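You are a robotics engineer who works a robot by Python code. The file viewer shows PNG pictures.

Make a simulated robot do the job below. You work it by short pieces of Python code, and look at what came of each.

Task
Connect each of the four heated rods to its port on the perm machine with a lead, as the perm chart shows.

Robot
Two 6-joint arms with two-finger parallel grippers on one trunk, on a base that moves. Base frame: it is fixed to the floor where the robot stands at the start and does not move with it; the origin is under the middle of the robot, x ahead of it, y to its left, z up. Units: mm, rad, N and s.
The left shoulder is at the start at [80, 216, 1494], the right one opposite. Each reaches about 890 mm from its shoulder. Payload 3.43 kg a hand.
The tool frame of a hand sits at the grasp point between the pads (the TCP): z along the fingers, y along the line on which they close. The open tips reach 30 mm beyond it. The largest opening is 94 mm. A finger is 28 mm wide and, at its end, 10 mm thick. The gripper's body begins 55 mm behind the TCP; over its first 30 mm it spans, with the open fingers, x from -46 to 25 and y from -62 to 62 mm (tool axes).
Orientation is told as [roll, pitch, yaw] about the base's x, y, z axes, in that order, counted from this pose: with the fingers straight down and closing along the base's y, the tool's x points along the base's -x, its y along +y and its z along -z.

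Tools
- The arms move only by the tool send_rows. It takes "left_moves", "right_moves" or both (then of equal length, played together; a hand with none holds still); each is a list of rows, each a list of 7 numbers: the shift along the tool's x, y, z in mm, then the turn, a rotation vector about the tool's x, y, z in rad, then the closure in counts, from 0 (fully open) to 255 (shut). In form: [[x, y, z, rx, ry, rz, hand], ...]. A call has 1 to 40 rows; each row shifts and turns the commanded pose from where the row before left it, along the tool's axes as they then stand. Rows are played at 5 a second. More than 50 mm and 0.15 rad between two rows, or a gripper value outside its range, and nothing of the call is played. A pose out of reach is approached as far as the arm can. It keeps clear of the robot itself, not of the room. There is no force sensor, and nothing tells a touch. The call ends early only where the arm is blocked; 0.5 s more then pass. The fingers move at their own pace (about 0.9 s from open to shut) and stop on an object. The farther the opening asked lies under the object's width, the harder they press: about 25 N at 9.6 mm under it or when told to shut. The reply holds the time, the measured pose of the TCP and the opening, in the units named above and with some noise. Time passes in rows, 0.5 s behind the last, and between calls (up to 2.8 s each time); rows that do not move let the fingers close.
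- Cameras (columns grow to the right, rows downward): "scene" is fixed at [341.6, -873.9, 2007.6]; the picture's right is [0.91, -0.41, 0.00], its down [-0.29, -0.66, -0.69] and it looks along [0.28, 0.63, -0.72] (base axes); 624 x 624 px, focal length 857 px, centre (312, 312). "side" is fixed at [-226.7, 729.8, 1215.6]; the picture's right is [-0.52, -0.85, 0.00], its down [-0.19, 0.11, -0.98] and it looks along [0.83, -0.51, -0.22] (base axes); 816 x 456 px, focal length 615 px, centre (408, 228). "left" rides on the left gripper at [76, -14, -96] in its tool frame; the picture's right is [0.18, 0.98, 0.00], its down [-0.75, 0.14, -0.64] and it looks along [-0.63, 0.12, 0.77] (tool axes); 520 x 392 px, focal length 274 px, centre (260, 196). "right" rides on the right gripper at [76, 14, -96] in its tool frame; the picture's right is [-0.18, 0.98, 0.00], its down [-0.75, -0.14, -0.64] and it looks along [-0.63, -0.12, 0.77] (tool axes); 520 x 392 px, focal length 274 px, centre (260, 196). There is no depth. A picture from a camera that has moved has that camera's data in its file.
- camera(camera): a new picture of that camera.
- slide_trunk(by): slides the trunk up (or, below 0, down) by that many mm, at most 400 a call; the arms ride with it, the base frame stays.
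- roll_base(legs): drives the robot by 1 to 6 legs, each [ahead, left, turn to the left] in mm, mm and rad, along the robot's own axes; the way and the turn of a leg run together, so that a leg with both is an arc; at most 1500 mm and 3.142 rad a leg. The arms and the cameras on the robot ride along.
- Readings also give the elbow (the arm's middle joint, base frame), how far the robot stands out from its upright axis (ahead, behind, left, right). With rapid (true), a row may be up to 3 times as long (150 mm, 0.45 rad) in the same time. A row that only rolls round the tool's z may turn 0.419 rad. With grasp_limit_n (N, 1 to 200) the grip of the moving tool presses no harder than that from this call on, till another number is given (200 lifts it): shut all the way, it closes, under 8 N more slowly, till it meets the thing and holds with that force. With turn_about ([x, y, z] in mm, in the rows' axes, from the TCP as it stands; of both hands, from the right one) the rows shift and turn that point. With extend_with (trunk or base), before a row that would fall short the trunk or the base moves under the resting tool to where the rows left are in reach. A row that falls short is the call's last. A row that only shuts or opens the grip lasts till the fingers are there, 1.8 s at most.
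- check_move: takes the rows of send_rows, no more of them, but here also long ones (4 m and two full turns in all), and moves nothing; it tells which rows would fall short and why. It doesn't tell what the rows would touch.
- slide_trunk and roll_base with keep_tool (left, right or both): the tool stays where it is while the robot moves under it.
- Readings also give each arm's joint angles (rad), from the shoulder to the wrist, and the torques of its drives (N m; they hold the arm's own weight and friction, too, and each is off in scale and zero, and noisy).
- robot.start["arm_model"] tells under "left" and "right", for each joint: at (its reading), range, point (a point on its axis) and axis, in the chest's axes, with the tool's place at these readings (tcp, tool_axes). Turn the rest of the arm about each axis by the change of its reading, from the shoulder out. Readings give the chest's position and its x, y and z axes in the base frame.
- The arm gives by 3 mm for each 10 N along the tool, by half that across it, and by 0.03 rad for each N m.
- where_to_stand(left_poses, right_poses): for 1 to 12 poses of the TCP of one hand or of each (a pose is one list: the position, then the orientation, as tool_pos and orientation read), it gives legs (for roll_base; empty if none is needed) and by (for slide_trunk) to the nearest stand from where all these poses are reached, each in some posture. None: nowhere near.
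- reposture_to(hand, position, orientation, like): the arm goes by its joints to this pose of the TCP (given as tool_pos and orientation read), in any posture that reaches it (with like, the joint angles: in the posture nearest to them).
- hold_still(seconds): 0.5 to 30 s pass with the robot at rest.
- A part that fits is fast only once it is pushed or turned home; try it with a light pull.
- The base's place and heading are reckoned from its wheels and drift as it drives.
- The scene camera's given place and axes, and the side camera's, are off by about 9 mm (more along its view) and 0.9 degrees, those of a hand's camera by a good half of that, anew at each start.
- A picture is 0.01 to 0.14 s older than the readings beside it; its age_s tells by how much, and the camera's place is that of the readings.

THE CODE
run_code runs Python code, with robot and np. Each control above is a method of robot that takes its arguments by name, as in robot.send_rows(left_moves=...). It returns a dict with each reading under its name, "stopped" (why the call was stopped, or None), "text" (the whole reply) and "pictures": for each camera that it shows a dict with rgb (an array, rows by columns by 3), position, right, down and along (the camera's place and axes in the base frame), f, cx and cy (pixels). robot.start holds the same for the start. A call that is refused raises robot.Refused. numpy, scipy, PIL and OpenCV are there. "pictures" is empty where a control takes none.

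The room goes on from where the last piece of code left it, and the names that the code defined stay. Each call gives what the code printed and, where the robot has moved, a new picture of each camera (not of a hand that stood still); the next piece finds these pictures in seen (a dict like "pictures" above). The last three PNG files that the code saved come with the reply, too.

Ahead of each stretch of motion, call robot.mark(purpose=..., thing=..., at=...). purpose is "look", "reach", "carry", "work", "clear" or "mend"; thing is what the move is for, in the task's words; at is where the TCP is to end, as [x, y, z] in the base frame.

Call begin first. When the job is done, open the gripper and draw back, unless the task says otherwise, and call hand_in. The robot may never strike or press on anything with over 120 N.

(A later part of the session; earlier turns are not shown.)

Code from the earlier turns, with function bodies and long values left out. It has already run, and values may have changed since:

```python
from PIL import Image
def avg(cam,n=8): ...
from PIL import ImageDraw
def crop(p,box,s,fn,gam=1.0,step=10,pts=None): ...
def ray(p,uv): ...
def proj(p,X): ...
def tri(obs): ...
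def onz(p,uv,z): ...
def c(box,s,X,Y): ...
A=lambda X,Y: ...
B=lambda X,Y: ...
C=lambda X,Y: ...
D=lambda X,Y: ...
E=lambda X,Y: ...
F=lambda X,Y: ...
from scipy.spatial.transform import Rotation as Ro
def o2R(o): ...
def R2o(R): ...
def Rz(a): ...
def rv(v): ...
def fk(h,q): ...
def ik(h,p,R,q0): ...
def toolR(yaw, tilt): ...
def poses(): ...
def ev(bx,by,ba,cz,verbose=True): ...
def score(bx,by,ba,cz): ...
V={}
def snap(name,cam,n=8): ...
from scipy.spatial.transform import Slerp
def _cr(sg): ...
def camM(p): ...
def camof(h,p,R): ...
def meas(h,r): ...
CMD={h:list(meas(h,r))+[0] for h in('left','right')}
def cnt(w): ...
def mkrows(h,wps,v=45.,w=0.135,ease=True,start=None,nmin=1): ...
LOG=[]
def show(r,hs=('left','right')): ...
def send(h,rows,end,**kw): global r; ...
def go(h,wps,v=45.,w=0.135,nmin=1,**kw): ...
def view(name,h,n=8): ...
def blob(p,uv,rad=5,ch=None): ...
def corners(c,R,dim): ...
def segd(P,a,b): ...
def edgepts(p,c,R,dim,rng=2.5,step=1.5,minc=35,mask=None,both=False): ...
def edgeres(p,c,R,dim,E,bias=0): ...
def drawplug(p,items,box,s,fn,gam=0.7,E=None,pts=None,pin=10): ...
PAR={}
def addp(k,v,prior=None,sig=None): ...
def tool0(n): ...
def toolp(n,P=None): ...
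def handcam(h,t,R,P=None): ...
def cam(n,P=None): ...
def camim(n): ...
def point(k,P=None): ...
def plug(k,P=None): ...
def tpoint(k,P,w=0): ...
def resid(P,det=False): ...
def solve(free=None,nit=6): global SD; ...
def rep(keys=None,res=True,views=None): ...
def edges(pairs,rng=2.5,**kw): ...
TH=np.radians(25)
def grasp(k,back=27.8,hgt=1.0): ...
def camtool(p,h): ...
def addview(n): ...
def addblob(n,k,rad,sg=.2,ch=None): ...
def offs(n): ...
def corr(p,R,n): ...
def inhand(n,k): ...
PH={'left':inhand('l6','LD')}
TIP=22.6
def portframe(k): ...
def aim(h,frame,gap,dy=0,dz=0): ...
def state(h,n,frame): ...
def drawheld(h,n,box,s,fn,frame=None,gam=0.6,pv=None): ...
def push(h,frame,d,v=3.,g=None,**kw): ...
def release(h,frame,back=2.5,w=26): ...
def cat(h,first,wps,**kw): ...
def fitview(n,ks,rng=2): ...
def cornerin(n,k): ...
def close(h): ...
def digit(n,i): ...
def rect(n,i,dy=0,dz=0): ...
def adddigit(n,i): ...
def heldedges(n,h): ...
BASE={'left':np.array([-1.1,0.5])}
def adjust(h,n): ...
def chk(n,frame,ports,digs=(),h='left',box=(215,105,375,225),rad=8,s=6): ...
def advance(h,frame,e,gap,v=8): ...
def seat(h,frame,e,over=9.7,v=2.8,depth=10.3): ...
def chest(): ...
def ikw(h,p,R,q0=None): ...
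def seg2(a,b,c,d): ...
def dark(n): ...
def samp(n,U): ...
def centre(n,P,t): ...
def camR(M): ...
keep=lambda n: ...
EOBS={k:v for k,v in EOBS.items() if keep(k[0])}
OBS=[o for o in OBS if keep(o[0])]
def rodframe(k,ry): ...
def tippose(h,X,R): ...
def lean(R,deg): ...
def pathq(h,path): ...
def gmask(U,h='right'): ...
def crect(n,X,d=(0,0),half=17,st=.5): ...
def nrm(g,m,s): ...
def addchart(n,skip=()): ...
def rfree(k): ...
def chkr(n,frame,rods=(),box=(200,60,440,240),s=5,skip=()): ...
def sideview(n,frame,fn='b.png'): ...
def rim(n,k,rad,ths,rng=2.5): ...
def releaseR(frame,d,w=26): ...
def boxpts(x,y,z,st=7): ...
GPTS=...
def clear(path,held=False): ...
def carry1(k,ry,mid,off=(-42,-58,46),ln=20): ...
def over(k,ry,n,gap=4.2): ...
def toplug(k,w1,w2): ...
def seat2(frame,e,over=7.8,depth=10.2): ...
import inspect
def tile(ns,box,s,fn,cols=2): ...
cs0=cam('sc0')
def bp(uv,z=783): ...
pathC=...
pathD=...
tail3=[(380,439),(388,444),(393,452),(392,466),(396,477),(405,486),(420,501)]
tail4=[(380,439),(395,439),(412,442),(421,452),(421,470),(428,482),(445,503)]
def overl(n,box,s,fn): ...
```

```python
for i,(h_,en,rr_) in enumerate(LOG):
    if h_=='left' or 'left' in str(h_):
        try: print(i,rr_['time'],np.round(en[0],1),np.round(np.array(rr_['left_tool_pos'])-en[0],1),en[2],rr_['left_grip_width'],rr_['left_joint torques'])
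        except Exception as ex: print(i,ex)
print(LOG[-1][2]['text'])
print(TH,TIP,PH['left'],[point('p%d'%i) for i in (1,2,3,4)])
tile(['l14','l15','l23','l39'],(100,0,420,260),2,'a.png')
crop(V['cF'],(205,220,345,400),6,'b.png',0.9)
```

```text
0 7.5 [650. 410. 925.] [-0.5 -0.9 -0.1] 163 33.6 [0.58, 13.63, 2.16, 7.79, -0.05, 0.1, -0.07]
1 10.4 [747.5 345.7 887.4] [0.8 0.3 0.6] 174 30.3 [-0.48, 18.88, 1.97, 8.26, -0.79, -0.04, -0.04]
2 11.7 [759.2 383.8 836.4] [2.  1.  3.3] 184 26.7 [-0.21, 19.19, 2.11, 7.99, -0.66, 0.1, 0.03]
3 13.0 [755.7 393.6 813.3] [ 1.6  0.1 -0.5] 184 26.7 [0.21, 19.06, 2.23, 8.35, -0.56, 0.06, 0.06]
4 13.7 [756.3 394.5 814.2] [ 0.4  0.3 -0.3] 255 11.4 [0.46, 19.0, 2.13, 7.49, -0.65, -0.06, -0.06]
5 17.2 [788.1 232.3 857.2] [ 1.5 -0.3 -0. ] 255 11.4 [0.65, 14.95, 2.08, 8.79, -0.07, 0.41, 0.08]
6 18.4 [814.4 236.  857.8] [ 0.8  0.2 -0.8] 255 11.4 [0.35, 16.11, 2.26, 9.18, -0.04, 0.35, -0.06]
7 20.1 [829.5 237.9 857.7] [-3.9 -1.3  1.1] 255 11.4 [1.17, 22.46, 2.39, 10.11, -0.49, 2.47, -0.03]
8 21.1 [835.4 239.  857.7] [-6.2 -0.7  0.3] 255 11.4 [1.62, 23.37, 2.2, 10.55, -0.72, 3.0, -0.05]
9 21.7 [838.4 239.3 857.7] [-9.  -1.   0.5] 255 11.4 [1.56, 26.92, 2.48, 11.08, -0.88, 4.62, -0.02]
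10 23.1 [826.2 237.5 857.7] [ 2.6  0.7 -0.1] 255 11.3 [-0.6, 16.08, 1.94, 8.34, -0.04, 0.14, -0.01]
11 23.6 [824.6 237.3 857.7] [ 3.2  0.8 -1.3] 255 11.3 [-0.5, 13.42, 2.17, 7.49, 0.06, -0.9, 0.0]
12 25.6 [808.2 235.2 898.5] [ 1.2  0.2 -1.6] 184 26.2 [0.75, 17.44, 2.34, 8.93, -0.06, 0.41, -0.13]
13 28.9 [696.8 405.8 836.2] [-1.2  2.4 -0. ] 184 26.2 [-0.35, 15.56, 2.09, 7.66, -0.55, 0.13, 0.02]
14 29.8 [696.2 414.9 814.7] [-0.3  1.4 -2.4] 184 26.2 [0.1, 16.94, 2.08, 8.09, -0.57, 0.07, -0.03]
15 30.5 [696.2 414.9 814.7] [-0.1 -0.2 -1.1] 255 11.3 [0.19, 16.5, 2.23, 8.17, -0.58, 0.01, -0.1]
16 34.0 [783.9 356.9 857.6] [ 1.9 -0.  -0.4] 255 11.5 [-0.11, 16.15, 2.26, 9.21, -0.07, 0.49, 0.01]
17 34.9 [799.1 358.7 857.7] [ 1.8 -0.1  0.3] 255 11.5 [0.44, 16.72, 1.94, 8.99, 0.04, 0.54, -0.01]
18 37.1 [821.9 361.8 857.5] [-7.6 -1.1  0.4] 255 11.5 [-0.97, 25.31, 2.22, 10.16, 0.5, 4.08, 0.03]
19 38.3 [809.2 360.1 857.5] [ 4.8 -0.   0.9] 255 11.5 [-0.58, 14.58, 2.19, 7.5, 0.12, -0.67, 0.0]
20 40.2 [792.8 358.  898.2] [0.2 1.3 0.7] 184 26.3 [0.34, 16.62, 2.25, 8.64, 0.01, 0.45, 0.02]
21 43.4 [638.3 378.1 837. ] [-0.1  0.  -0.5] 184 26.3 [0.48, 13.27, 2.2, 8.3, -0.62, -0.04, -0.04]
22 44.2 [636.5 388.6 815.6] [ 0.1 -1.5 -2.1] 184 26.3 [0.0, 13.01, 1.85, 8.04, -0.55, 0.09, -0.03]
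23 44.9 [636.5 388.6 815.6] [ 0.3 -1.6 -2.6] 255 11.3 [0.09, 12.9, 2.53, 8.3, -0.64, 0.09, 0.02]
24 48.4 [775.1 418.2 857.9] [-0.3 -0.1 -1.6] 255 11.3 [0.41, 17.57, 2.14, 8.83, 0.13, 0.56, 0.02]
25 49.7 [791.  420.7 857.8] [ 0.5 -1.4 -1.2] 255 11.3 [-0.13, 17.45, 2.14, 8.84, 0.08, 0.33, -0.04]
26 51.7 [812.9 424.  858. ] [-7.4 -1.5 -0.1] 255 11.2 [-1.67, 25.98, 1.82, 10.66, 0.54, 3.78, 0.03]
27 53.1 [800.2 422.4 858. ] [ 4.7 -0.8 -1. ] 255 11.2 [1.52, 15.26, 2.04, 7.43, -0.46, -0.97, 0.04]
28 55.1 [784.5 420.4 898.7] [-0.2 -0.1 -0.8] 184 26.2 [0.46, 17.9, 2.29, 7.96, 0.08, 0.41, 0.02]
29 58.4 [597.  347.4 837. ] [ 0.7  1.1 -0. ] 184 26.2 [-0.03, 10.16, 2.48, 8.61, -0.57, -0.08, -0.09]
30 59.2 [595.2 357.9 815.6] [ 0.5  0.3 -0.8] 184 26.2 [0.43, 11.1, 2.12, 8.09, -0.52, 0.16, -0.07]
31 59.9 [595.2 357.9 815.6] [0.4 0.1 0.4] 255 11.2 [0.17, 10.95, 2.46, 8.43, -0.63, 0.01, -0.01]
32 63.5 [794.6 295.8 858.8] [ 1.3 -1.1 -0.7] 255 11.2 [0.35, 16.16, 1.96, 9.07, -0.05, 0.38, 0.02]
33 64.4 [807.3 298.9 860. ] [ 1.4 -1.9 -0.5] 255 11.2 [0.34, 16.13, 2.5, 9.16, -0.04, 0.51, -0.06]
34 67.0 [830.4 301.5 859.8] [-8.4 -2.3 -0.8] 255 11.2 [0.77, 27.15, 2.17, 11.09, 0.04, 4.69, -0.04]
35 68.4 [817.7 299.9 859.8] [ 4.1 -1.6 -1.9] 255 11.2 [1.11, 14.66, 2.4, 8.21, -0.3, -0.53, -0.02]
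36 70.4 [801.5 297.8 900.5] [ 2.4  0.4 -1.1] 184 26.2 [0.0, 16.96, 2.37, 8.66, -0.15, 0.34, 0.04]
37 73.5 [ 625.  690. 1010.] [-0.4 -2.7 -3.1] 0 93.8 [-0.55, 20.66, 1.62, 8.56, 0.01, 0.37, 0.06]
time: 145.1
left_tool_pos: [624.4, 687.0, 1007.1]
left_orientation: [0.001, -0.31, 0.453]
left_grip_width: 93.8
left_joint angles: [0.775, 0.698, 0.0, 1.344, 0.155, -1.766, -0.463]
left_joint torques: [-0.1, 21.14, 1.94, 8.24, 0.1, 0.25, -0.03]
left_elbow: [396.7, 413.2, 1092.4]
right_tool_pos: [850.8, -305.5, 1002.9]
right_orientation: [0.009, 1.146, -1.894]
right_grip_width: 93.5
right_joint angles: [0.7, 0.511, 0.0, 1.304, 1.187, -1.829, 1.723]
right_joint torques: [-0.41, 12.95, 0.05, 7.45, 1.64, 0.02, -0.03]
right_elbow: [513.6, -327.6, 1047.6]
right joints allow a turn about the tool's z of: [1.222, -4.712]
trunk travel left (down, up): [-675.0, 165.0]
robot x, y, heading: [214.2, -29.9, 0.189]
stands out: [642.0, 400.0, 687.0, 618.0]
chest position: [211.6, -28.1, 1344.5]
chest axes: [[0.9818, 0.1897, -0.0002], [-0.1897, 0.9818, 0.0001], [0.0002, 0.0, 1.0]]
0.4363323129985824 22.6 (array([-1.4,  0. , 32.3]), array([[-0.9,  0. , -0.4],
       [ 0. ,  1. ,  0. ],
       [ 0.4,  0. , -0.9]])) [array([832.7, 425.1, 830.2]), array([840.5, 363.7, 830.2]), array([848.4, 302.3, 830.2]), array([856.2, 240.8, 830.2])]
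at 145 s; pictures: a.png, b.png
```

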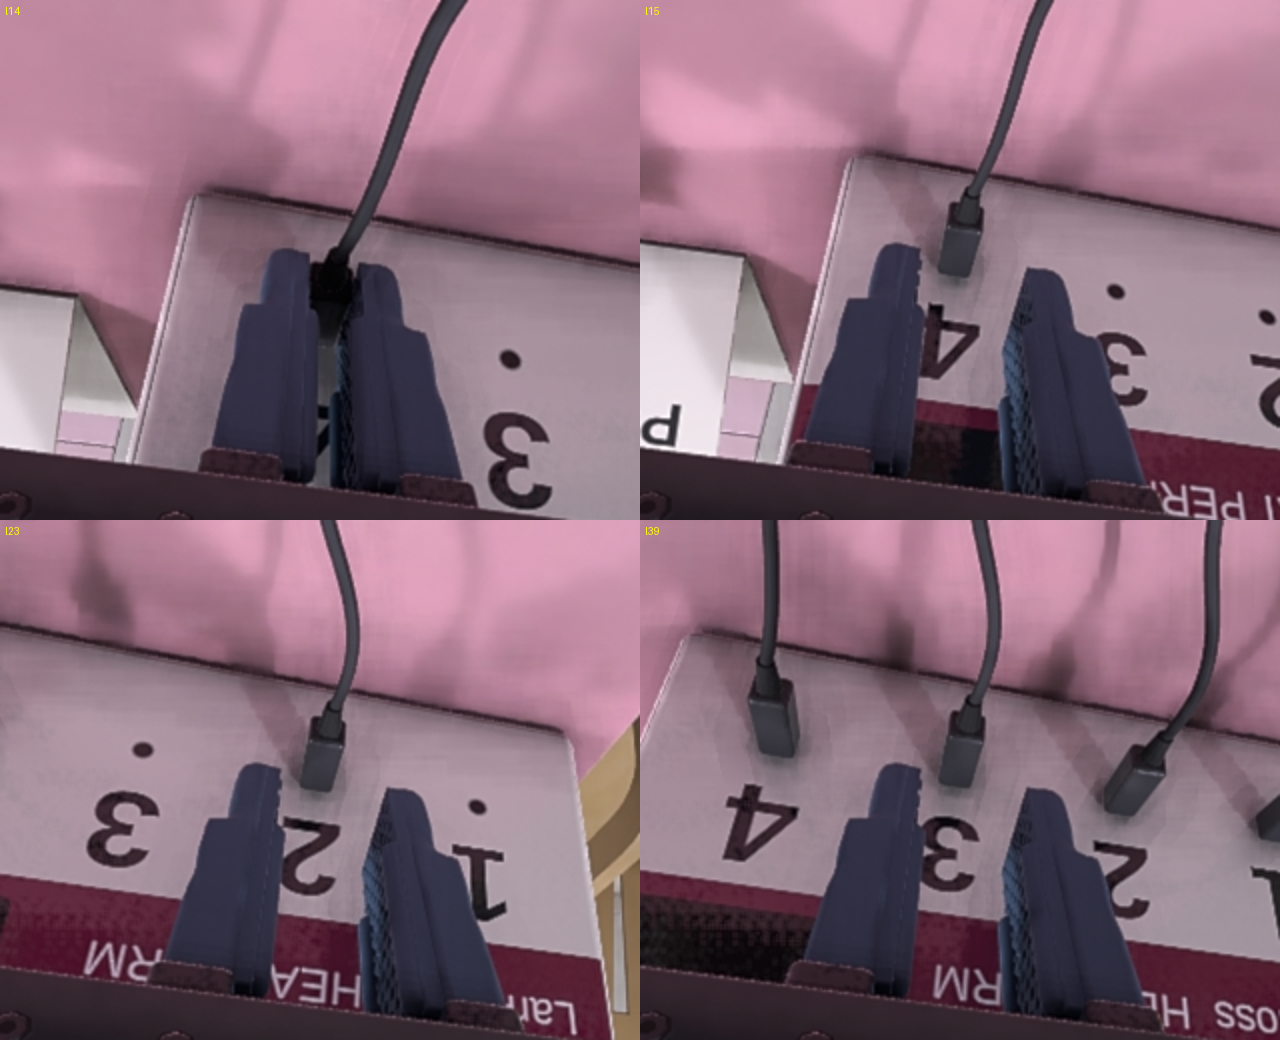

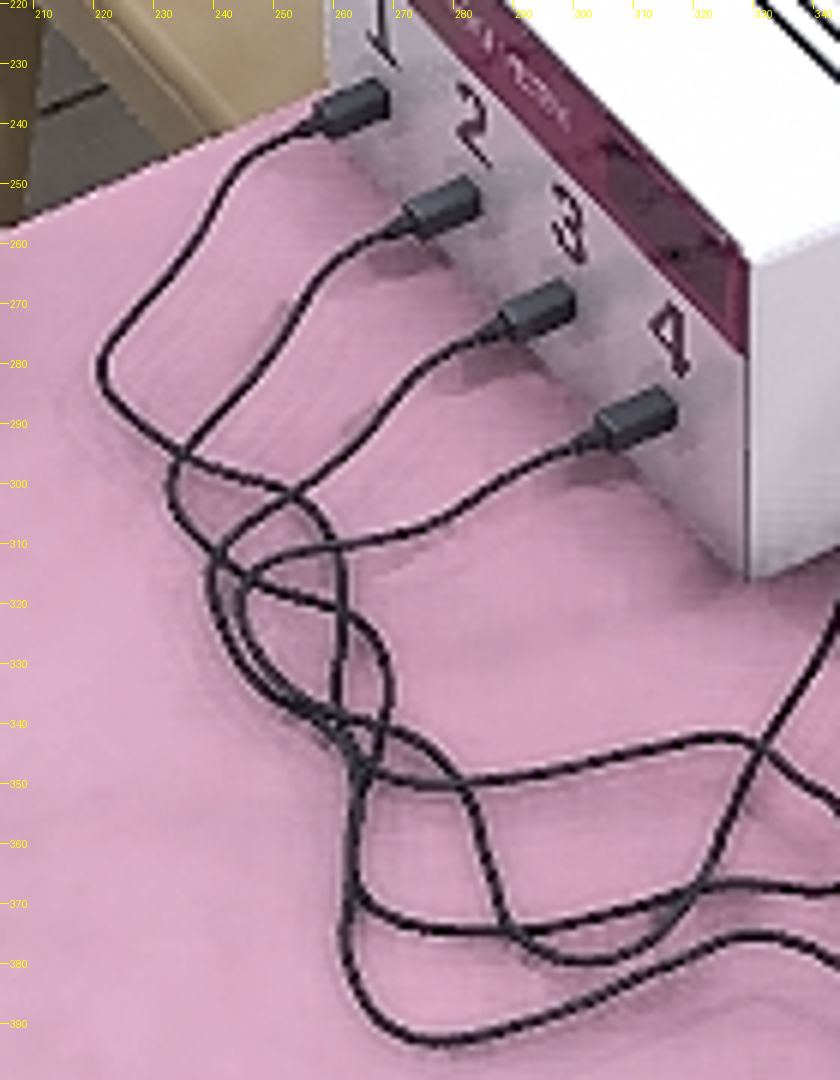

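```python
if '_plug0' not in globals(): _plug0=plug
def plug(k):
    v=PAR['pl_'+k]
    if len(v)==3: return _plug0(k)
    return np.array([v[0],v[1],v[3]]),Rz(v[2]/1000)@rv([0,v[4]/1000,0])@rv([v[5]/1000,0,0]),PAR['dim']
def inport(i,key):
    X,Rp=portframe('p%d'%i);c_=X-Rp[:,0]*PAR['dim'][0]/2
    addp('pl_'+key,np.array([c_[0],c_[1],PAR['mach'][3],c_[2],0,0.]),sig=[.5,.5,15,.5,15,60])
for i in (2,3,4): inport(i,'P%d'%i)
for rg in (2,1.5):
    edges([('l39','P2'),('l39','P3'),('l39','P4'),('l15','P4'),('l23','P2')],rg)
    solve(lambda k:k in('pl_P2','pl_P3','pl_P4','v_l39','v_l15','v_l23'))
rep(['pl_P2','pl_P3','pl_P4','v_l39','v_l15','v_l23'],views=['l39','l15','l23'])
drawplug(camim('l39'),[plug('P%d'%i) for i in(2,3,4)],(130,40,400,170),5,'a.png',0.6)
# leads in 3D from scene + side
cc_,cs_=cam('sc0'),cam('sd0')
SC={1:[(256,240),(245,246),(239,256),(231,268),(222,280),(227,290),(235,296),(252,301),(260,310),(261,325)],
 2:[(271,257),(260,263),(254,272),(245,285),(235,295),(233,302),(241,312),(252,319),(265,324),(269,333)],
 3:[(286,275),(275,280),(268,289),(253,301),(242,310),(240,320),(246,333)],
 4:[(302,293),(290,298),(277,306),(261,310),(249,313),(244,320),(250,333)]}
SS={1:[(255,315),(260,321),(270,325),(283,330),(298,339),(308,341),(322,338),(335,329),(350,328),(370,327)],
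 2:[(287,308),(293,315),(303,320),(314,329),(323,338),(333,342),(343,340),(353,335),(361,329),(372,327)],
 3:[(316,301),(323,308),(333,313),(340,322),(346,331),(353,335),(366,336),(378,334),(386,328)],
 4:[(343,295),(350,302),(356,309),(358,318),(361,324),(368,326),(380,327),(386,325)]}
for i in SC:
    P=np.array(SS[i],float);tt=np.linspace(0,len(P)-1,300);Pd=np.c_[np.interp(tt,range(len(P)),P[:,0]),np.interp(tt,range(len(P)),P[:,1])]
    out=[]
    for u in SC[i]:
        zs=np.arange(782,840,1.);X=np.array([onz(cc_,np.array(u,float),z) for z in zs]);d=np.linalg.norm(proj(cs_,X)[:,None]-Pd[None],axis=2).min(1);j=d.argmin();out.append(X[j].round().astype(int).tolist())
    print(i,out)
```

```text
Traceback (most recent call last):
  File "code109", line 12, in <module>
    solve(lambda k:k in('pl_P2','pl_P3','pl_P4','v_l39','v_l15','v_l23'))
    ~~~~~^^^^^^^^^^^^^^^^^^^^^^^^^^^^^^^^^^^^^^^^^^^^^^^^^^^^^^^^^^^^^^^^
TypeError: plug() takes 1 positional argument but 2 were given
at 145 s; pictures: none, as the robot has not moved
```

```python
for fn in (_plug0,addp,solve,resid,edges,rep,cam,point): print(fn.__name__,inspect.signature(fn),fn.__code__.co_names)
print(len(OBS),len(EOBS) , type(EOBS))
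```

```text
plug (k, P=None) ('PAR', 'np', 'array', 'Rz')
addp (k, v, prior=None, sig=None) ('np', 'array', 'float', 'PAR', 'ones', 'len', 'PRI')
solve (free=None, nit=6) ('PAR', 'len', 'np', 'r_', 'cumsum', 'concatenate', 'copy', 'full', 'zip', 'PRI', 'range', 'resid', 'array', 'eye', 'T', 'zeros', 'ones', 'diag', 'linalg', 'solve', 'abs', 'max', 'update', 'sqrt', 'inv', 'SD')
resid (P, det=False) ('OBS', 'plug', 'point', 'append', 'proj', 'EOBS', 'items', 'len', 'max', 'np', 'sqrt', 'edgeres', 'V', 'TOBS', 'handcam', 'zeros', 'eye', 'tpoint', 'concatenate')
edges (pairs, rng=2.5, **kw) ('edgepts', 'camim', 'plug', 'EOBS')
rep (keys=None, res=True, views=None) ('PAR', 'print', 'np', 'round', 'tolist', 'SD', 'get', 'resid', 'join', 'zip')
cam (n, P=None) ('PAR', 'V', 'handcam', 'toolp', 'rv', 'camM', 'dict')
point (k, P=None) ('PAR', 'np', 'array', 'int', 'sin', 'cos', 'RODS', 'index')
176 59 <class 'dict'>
at 145 s; pictures: none, as the robot has not moved
```

```python
def plug(k,P=None):
    Q=PAR if P is None else P;v=Q['pl_'+k]
    if len(v)==3: return _plug0(k,P)
    return np.array([v[0],v[1],v[3]]),Rz(v[2]/1000)@rv([0,v[4]/1000,0])@rv([v[5]/1000,0,0]),Q['dim']
for rg in (2,1.5):
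    edges([('l39','P2'),('l39','P3'),('l39','P4'),('l15','P4'),('l23','P2')],rg)
    solve(lambda k:k in('pl_P2','pl_P3','pl_P4','v_l39','v_l15','v_l23'))
rep(['pl_P2','pl_P3','pl_P4','v_l39','v_l15','v_l23'],views=['l39','l15','l23'])
drawplug(camim('l39'),[plug('P%d'%i) for i in(2,3,4)],(130,40,400,170),5,'a.png',0.6)
cc_,cs_=cam('sc0'),cam('sd0')
SC={1:[(256,240),(245,246),(239,256),(231,268),(222,280),(227,290),(235,296),(252,301),(260,310),(261,325)],
 2:[(271,257),(260,263),(254,272),(245,285),(235,295),(233,302),(241,312),(252,319),(265,324),(269,333)],
 3:[(286,275),(275,280),(268,289),(253,301),(242,310),(240,320),(246,333)],
 4:[(302,293),(290,298),(277,306),(261,310),(249,313),(244,320),(250,333)]}
SS={1:[(255,315),(260,321),(270,325),(283,330),(298,339),(308,341),(322,338),(335,329),(350,328),(370,327)],
 2:[(287,308),(293,315),(303,320),(314,329),(323,338),(333,342),(343,340),(353,335),(361,329),(372,327)],
 3:[(316,301),(323,308),(333,313),(340,322),(346,331),(353,335),(366,336),(378,334),(386,328)],
 4:[(343,295),(350,302),(356,309),(358,318),(361,324),(368,326),(380,327),(386,325)]}
for i in SC:
    P=np.array(SS[i],float);tt=np.linspace(0,len(P)-1,300);Pd=np.c_[np.interp(tt,range(len(P)),P[:,0]),np.interp(tt,range(len(P)),P[:,1])]
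    out=[]
    for u in SC[i]:
        zs=np.arange(782,840,1.);X=np.array([onz(cc_,np.array(u,float),z) for z in zs]);d=np.linalg.norm(proj(cs_,X)[:,None]-Pd[None],axis=2).min(1);j=d.argmin();out.append(X[j].round().astype(int).tolist())
    print(i,out)
```

```text
pl_P2 [827.95, 362.35, 133.57, 830.05, -7.29, 20.58] +- [0.36, 0.29, 5.25, 0.35, 10.52, 12.09]
pl_P3 [835.76, 301.05, 132.13, 830.21, -1.97, 29.41] +- [0.4, 0.25, 6.04, 0.37, 13.46, 12.99]
pl_P4 [843.83, 239.56, 127.35, 830.12, -6.36, 25.57] +- [0.37, 0.26, 4.43, 0.34, 10.8, 10.74]
v_l39 [-0.22, -0.67, -0.04, -0.26, 0.17, 0.01] +- [0.37, 0.26, 0.34, 1.16, 1.19, 1.16]
v_l15 [-0.17, 0.48, 0.08, 0.12, 0.03, -0.03] +- [0.47, 0.29, 0.43, 1.19, 1.19, 1.19]
v_l23 [0.42, -1.14, 0.31, -0.3, -0.17, -0.2] +- [0.47, 0.29, 0.43, 1.19, 1.19, 1.19]
l39 P2e 0.11(47); l39 P3e 0.20(46); l39 P4e 0.18(52); l15 P4e 0.21(46); l23 P2e 0.21(45)
1 [[802, 422, 833], [777, 420, 827], [756, 404, 820], [731, 385, 812], [704, 368, 804], [703, 339, 801], [709, 309, 808], [739, 293, 796], [745, 268, 790], [732, 230, 789]]
2 [[810, 361, 832], [785, 358, 827], [767, 348, 818], [740, 333, 805], [715, 325, 794], [706, 314, 788], [710, 282, 787], [721, 249, 793], [742, 234, 784], [740, 210, 782]]
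3 [[816, 298, 832], [792, 298, 828], [772, 288, 820], [737, 283, 806], [711, 278, 796], [699, 260, 790], [698, 225, 787]]
4 [[824, 238, 831], [799, 239, 827], [770, 237, 819], [740, 246, 813], [717, 252, 809], [702, 243, 804], [702, 211, 798]]
at 145 s; pictures: a.png
```

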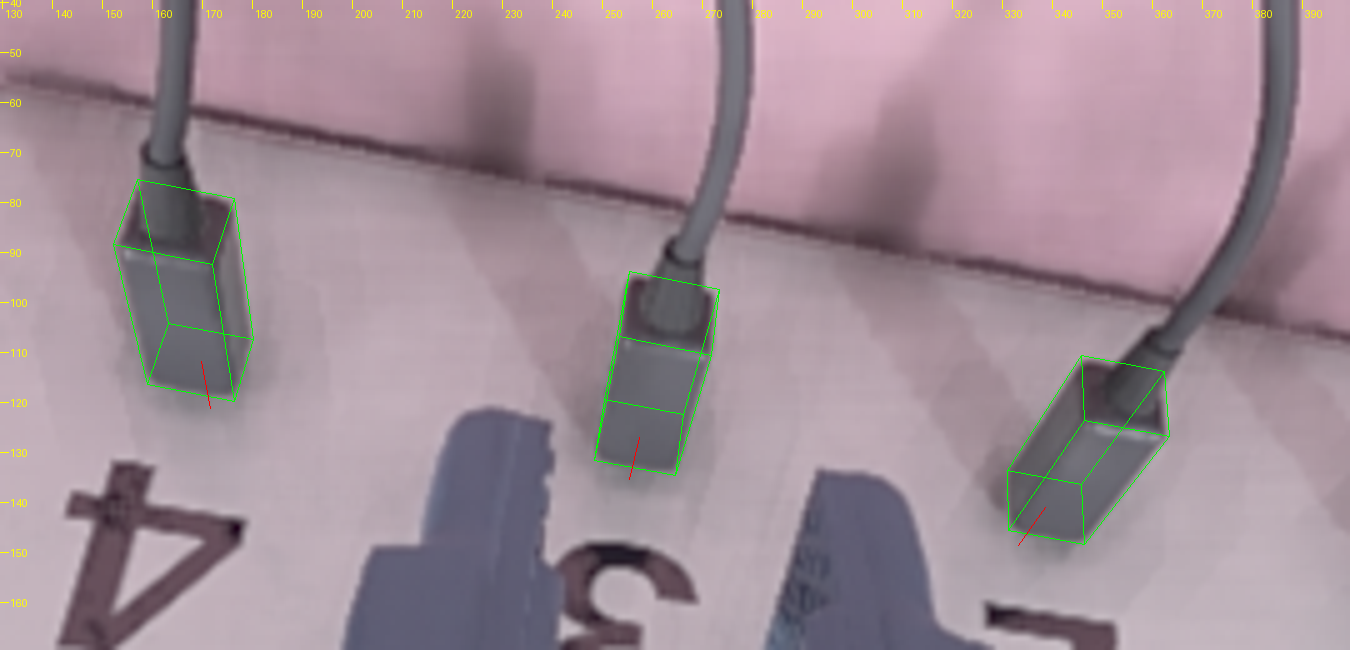

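```python
for i in (2,3,4): PAR['pl_P%d'%i][2]=PAR['mach'][3]
pg,Rg=grasp('P4',back=28.6,hgt=1.5);print(pg)
def mclear(path):
    X,F=portframe('p1');out=[]
    for p,R in path:
        Q=(p+GPTS*[1,-1,1]@R.T-X)@F
        d=np.linalg.norm(np.c_[np.clip(-Q[:,0],0,None),np.clip(np.abs(Q[:,1]+93)-137,0,None),np.clip(Q[:,2]-97,0,None)],axis=1).min()
        out.append('%d/%d'%(d,Q[:,2].min()+X[2]))
    print('machine/lowest',' '.join(out))
pr=pg-Rg[:,2]*26
wp=[((705,470,965),Slerp([0,1],Ro.from_matrix([CMD['left'][1],Rg]))(.55).as_matrix(),90),(pg-Rg[:,2]*75+[-6,22,0],Rg,cnt(26)),(pr,Rg,cnt(26))]
rows,end,path=mkrows('left',wp,v=42);mclear(path);pathq('left',path)
print(len(rows),robot.check_move(left_moves=rows)['text']);print([p.round().tolist() for p,_ in path])
```

```text
[828.  237.6 859.1]
machine/lowest 253/973 216/964 179/956 146/949 117/941 98/934 88/927 79/922 71/918 62/912 52/905 39/895 23/869 14/849
1.40/-1.78 1.49/-1.79 1.58/-1.80 1.64/-1.79 1.69/-1.78 1.73/-1.76 1.76/-1.74 1.78/-1.72 1.79/-1.70 1.78/-1.67 1.74/-1.63 1.68/-1.57 1.55/-1.47 1.46/-1.40
14 every row is in reach
[[632.0, 671.0, 1006.0], [645.0, 634.0, 998.0], [658.0, 596.0, 990.0], [672.0, 559.0, 982.0], [686.0, 521.0, 975.0], [700.0, 484.0, 968.0], [714.0, 446.0, 961.0], [728.0, 403.0, 956.0], [742.0, 360.0, 951.0], [756.0, 320.0, 946.0], [772.0, 285.0, 939.0], [788.0, 258.0, 929.0], [807.0, 242.0, 902.0], [817.0, 236.0, 883.0]]
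at 145 s; pictures: scene, side
```

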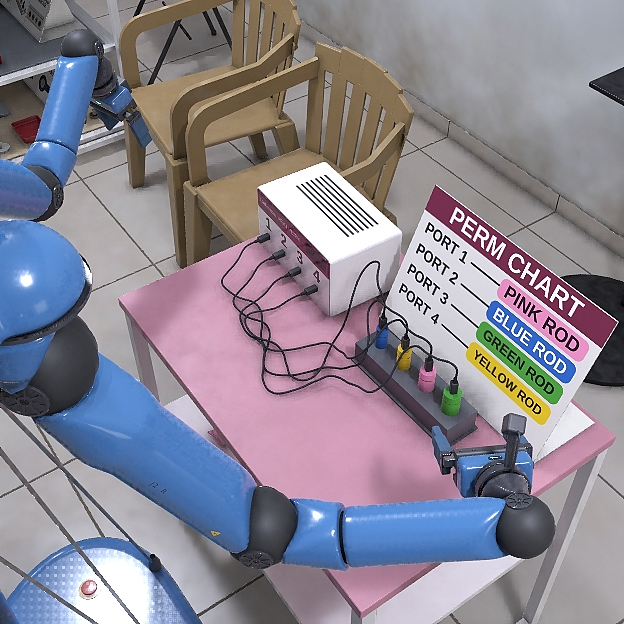

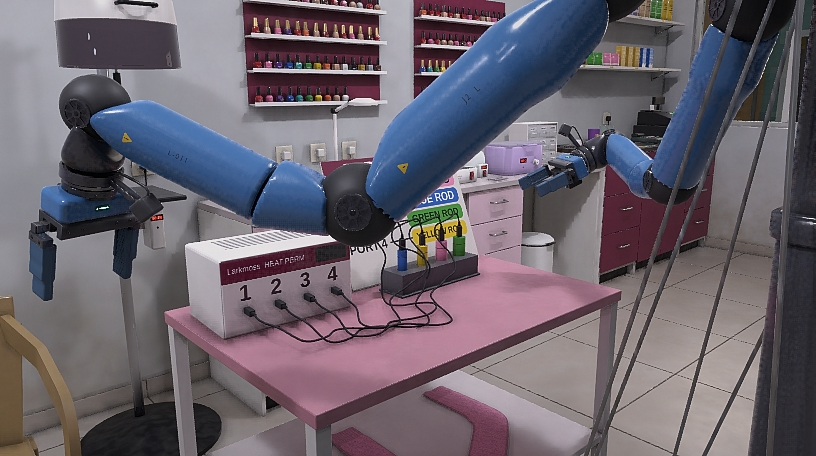

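```python
def soft(rows):
    l=np.array(rows[-1][:6]);g=rows[-1][6]
    return rows[:-1]+[[*map(float,l*.7),g],[*map(float,l*.3),g]]
robot.mark(purpose="mend",thing="plug in port 4: its lead goes to the blue rod and belongs in port 2",at=pg.round(0).tolist())
send('left',soft(rows),end);view('l40','left');addview('l40')
def fitv(n,ks,rngs=(4,2,1.5),free=()):
    for rg in rngs:
        edges([(n,k) for k in ks],rg);solve(lambda k:k=='v_'+n or k in free)
    rep(['v_'+n]+list(free),views=[n])
fitv('l40',['P4','P3']);cornerin('l40','P4')
drawplug(camim('l40'),[plug('P%d'%i) for i in(3,4)],(190,60,400,190),5,'a.png',0.6)
```

```text
left pos [817.8 235.9 881.9] err [ 0.7 -0.3 -0.7] rot mrad [-4.8  1.7  0.9] w 26.4 q [-0.134, 0.377, 0.0, 1.457, -0.024, -1.4, 0.07] tq [0.45, 16.68, 2.24, 9.04, -0.01, 0.48, -0.02]
stopped None t 148.7 chest [211.8, -28.1, 1344.5]
v_l40 [-0.67, -1.14, 0.36, -0.37, 0.35, -0.41] +- [0.2, 0.09, 0.15, 1.13, 1.18, 1.13]
l40 P4e 0.35(46); l40 P3e 0.21(47)
corner in plug frame [-27.7  -0.5  19.7] offs [-0.7 -1.1  0.1]
at 149 s; pictures: scene, left, side, a.png
```

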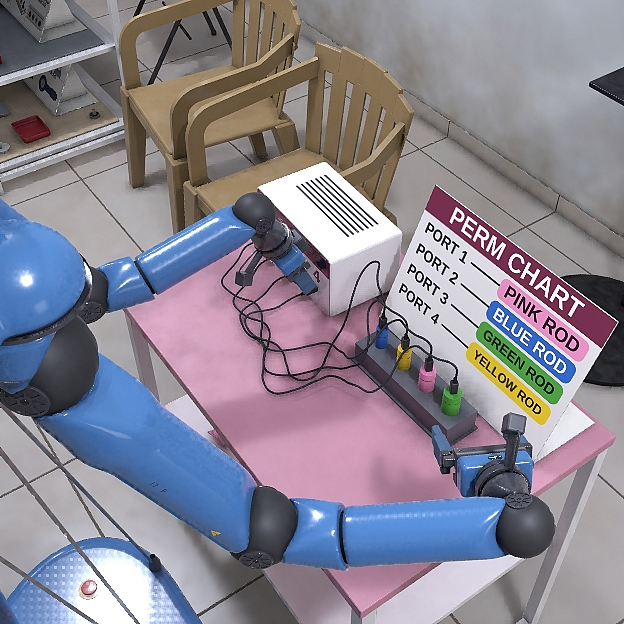

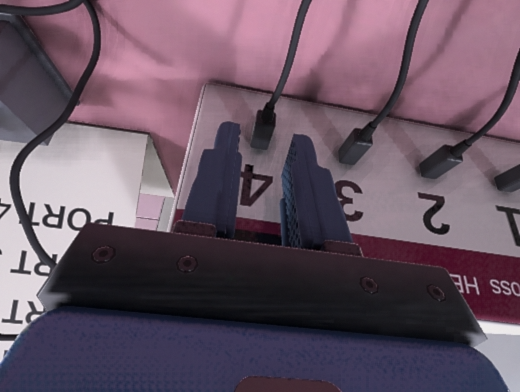

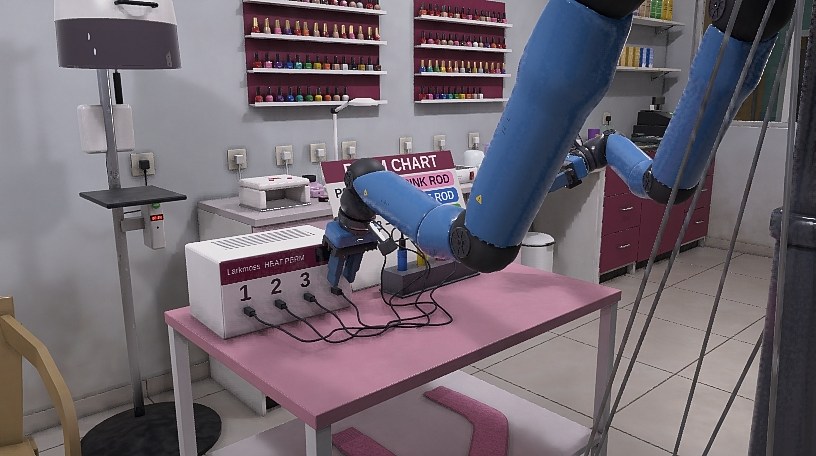

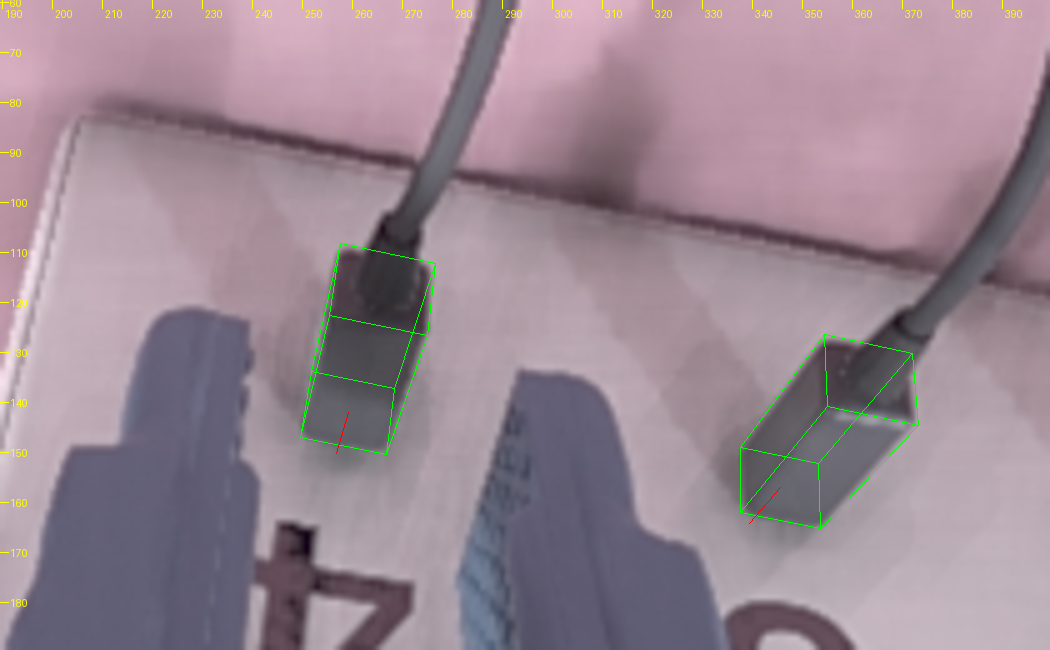

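```python
o=0.6*offs('l40')[0]
go('left',[(pg-o,Rg,None)],v=10);view('l41','left');addview('l41');fitv('l41',['P4','P3'],(3,2,1.5));cornerin('l41','P4')
drawplug(camim('l41'),[plug('P%d'%i) for i in(3,4)],(190,60,400,190),5,'a.png',0.6)
# blue rod's lead in 3D
SCb=[(321,367),(331,344),(342,325),(350,300),(358,278),(373,261),(378,268),(380,295)]
Pb=np.array([(430,302),(410,303),(390,304),(383,298),(381,285),(381,273),(385,257),(382,247),(377,242)],float);tt=np.linspace(0,len(Pb)-1,300);Pd=np.c_[np.interp(tt,range(len(Pb)),Pb[:,0]),np.interp(tt,range(len(Pb)),Pb[:,1])]
for u in SCb[:5]:
    zs=np.arange(782,1000,1.);X=np.array([onz(cc_,np.array(u,float),z) for z in zs]);d=np.linalg.norm(proj(cs_,X)[:,None]-Pd[None],axis=2).min(1);j=d.argmin();print(X[j].round(),d[j].round(1),proj(cam('l40'),X[j]))
```

```text
left pos [829.4 239.  856.9] err [ 1.   0.7 -2.1] rot mrad [ 1.8  0.6 -2.2] w 26.4 q [-0.133, 0.403, 0.0, 1.339, -0.031, -1.306, 0.07] tq [-0.12, 17.49, 2.52, 8.73, -0.2, 0.55, -0.01]
stopped None t 149.9 chest [211.8, -28.1, 1344.5]
v_l41 [-0.49, -0.78, 1.51, -0.21, 0.17, -0.67] +- [0.17, 0.07, 0.12, 1.13, 1.19, 1.12]
l41 P4e 0.40(48); l41 P3e 0.16(47)
corner in plug frame [-15.8   0.1  -4.6] offs [-0.2 -0.5 -0.4]
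[791.  81. 791.] 0.2 [ -67.6 -127.3]
[834. 128. 788.] 0.3 [90.8 14.1]
[858. 130. 828.] 0.1 [81.5 95.3]
[868. 120. 899.] 0.1 [ 15.2 207.2]
[893. 139. 928.] 12.8 [ 52.3 276.5]
at 150 s; pictures: scene, left, side, a.png
```

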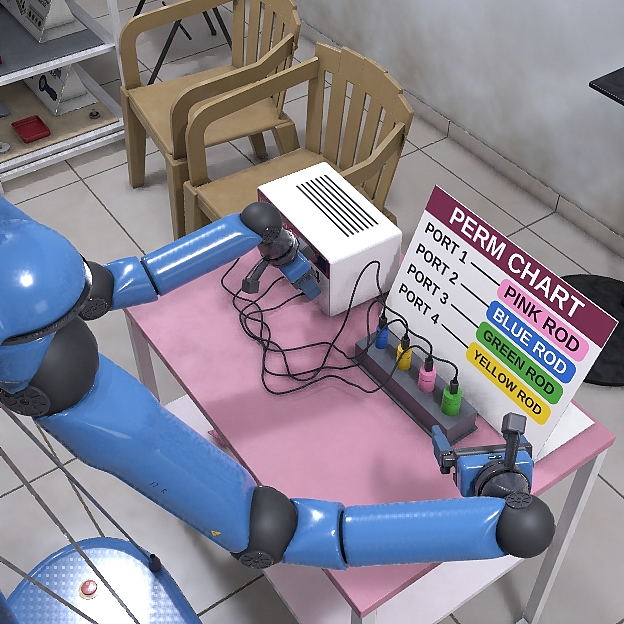

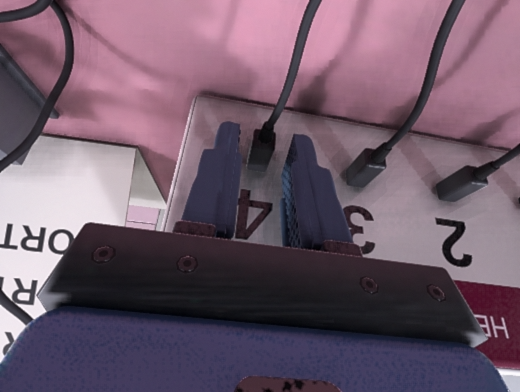

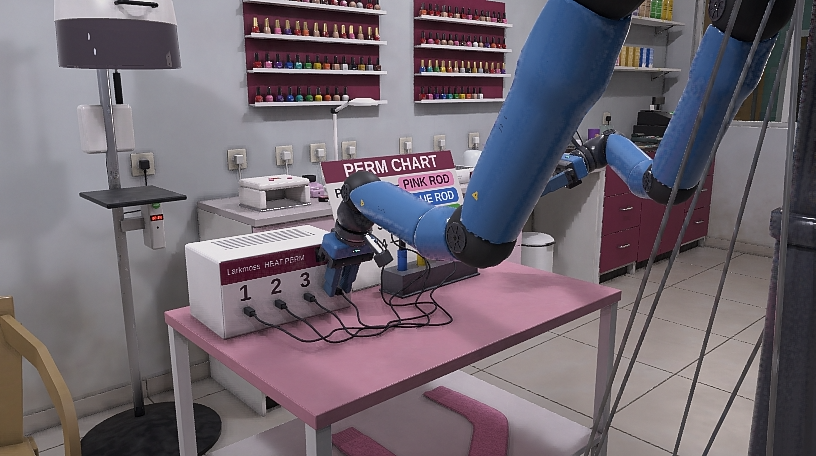

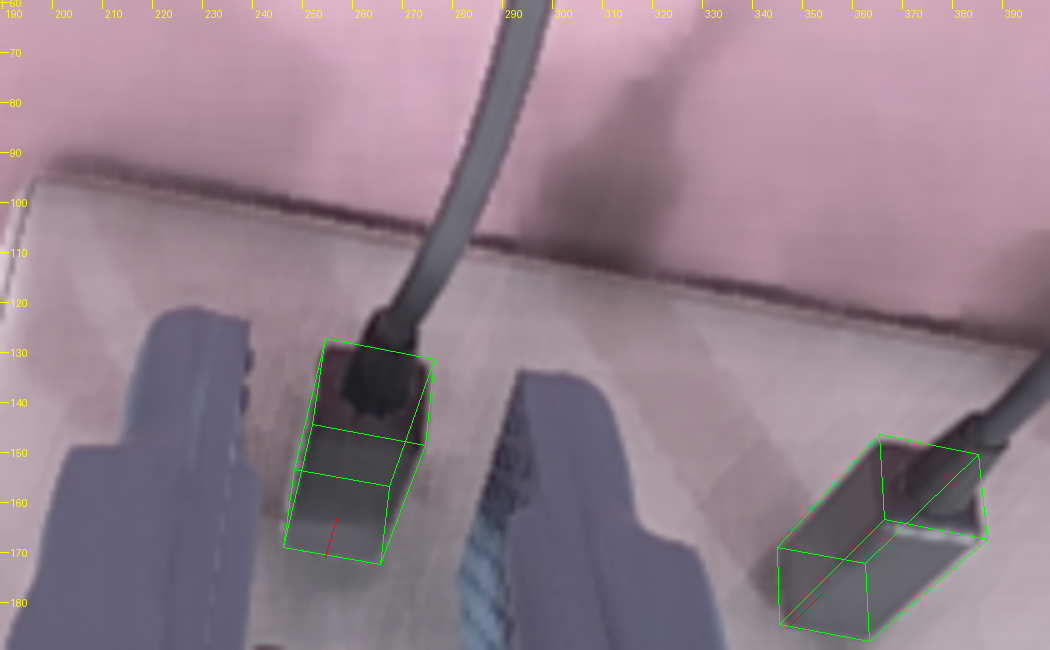

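```python
f4=portframe('p4');f2=portframe('p2')
close('left');view('l42','left');addview('l42')
PH['left']=inhand('l41','P4');BASE['left']=heldedges('l41','left');adjust('left','l42');print(PH['left'],heldedges('l42','left'))
push('left',f4,[-14,0,0],v=2.5)
view('l43','left');addview('l43');fitv('l43',['P3','P2'],(5,3,2,1.5));state('left','l43',f4);print(offs('l43')[0],heldedges('l43','left'))
drawheld('left','l43',(215,105,400,225),6,'a.png',f4,0.45)
snap('sc43','scene',4);crop(V['sc43'],(250,220,410,340),6,'b.png',0.9)
```

```text
left pos [829.5 238.7 856.5] err [ 1.1  0.4 -2.5] rot mrad [ 1.8  0.6 -2.2] w 11.6 q [-0.134, 0.403, 0.0, 1.337, -0.033, -1.306, 0.072] tq [0.55, 17.46, 2.32, 8.86, -0.07, 0.41, 0.01]
stopped None t 150.6 chest [211.7, -28.0, 1344.5]
in-hand shift up, pitch [-0.57, -81.8] [-0.8, 0.7500000000000001]
(array([-2. ,  0. , 32.9]), array([[-0.9,  0. , -0.5],
       [ 0. ,  1. ,  0. ],
       [ 0.5,  0. , -0.9]])) [-1.   1.6]
left pos [816.  235.5 857.1] err [ 1.5 -1.  -1.9] rot mrad [ 1.8  0.6 -2.2] w 11.6 q [-0.136, 0.363, 0.0, 1.4, -0.033, -1.328, 0.072] tq [0.41, 16.63, 1.87, 8.47, -0.08, 0.49, -0.01]
stopped None t 152.6 chest [211.7, -28.2, 1344.5]
v_l43 [0.19, 0.59, 0.3, -0.32, 0.59, -0.2] +- [0.23, 0.18, 0.2, 0.99, 1.17, 1.09]
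l43 P3e 0.20(44); l43 P2e 0.23(57)
tip in socket frame [-2.3, 0.95, -3.38] rot mrad [ 1.7 74.9 -1.3]
[ 1.3  0.1 -1.5] [2.8 1.6]
at 153 s; pictures: scene, left, side, a.png, b.png
```

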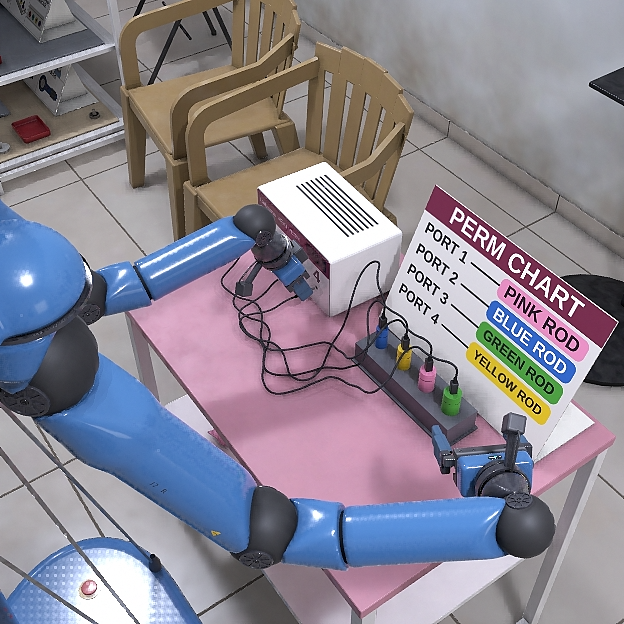

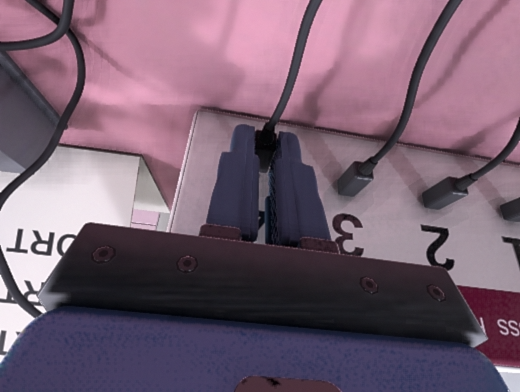

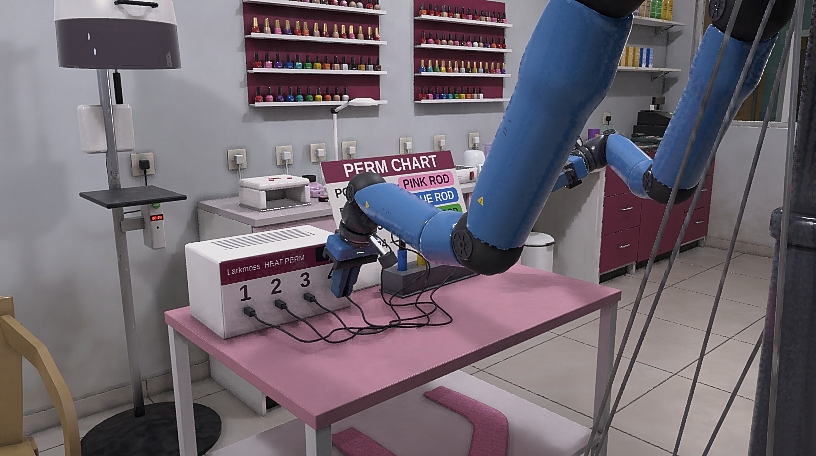

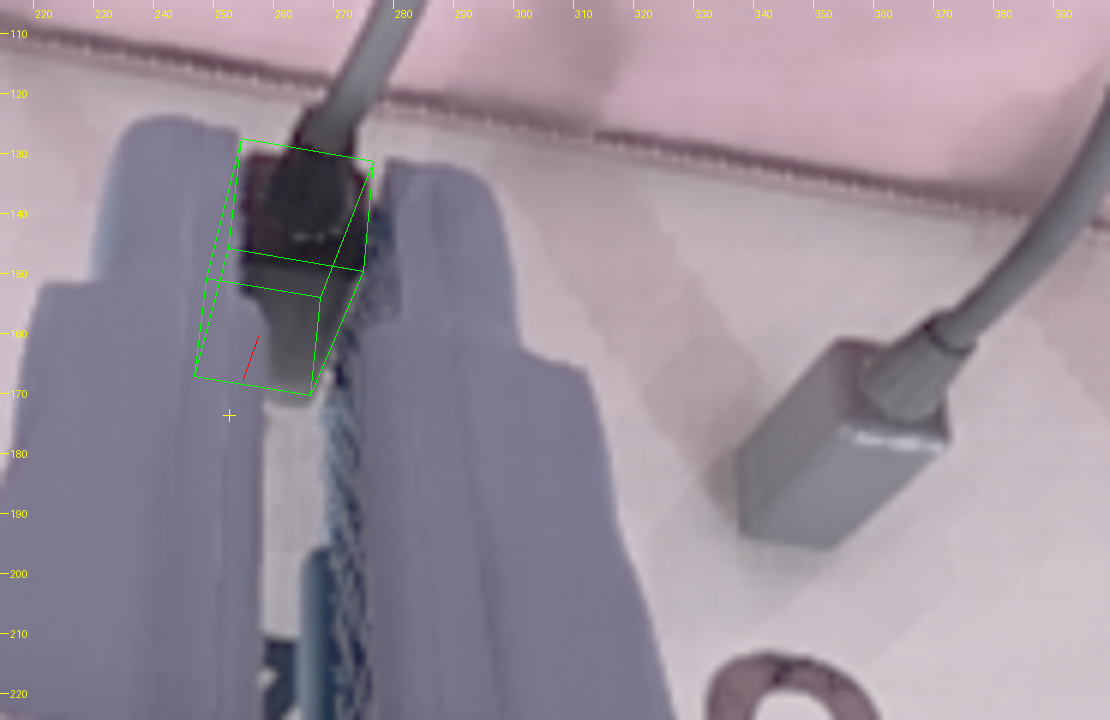

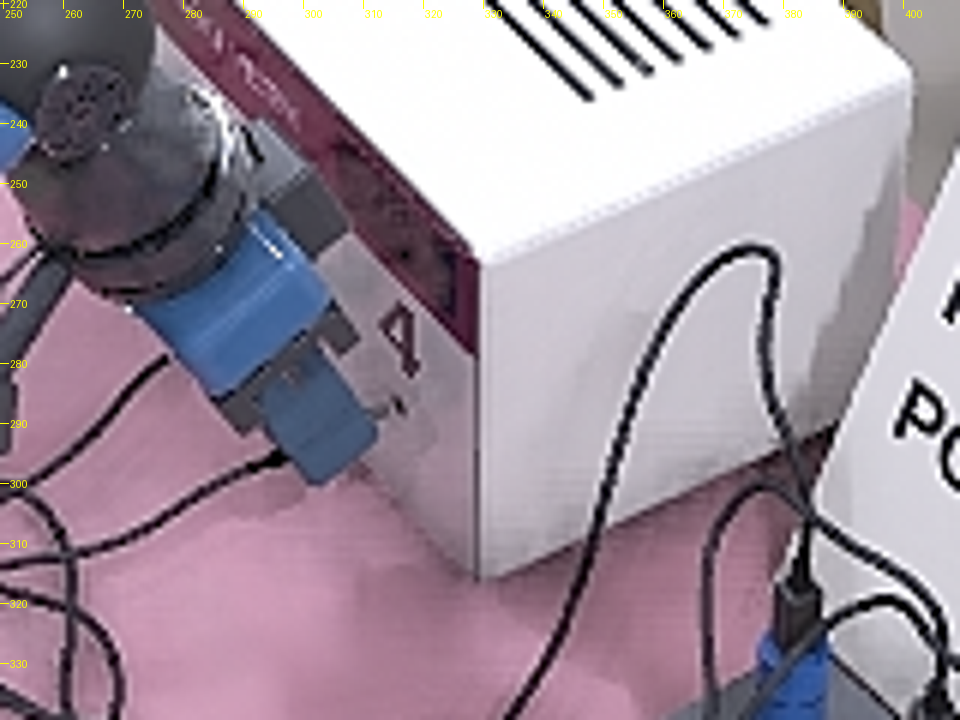

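```python
PH['left']=inhand('l41','P4')
drawheld('left','l43',(235,115,295,185),12,'a.png',f4,0.45)
ct,Rt=PH['left'];Rl=Rz(np.radians(-9))@Rt.T;cl=np.array([803,186,786.5+1.3]);pl_=cl-Rl@ct
p,R,_=CMD['left'];Rm=Slerp([0,1],Ro.from_matrix([R,Rl]))
wp=[(p-f4[1][:,0]*13+[0,-3,0],Rm(.1).as_matrix(),None),(pl_+[0,5,17],Rm(.9).as_matrix(),None),(pl_,Rl,None)]
rows,end,path=mkrows('left',wp,v=14);mclear(path);pathq('left',path);print(robot.check_move(left_moves=rows)['text'])
robot.mark(purpose="mend",thing="set the plug of the blue rod's lead on the table for the swap",at=pl_.round(0).tolist())
send('left',soft(rows),end);view('l44','left');addview('l44')
t,R=toolp('l44');print('plug centre',t+R@ct,'corner',t+R@[14,0,30])
snap('sd44','side',4);crop(V['sd44'],(310,265,420,340),9,'b.png',0.8)
```

```text
machine/lowest 23/825 31/825 37/820 41/811 42/801 41/790 41/783
1.44/-1.35 1.48/-1.36 1.49/-1.35 1.48/-1.33 1.46/-1.31 1.42/-1.27 1.40/-1.25
every row is in reach
left pos [788.9 187.6 816.1] err [ 1.2 -0.8 -0.2] rot mrad [3.1 2.2 6.3] w 11.6 q [-0.187, 0.284, 0.0, 1.388, 0.065, -1.251, -0.164] tq [0.18, 15.55, 2.02, 8.96, 0.03, 0.32, 0.1]
stopped None t 154.5 chest [211.7, -28.1, 1344.5]
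plug centre [803.8 185.2 787.4] corner [788.2 187.6 782.9]
at 154 s; pictures: scene, left, side, a.png, b.png
```

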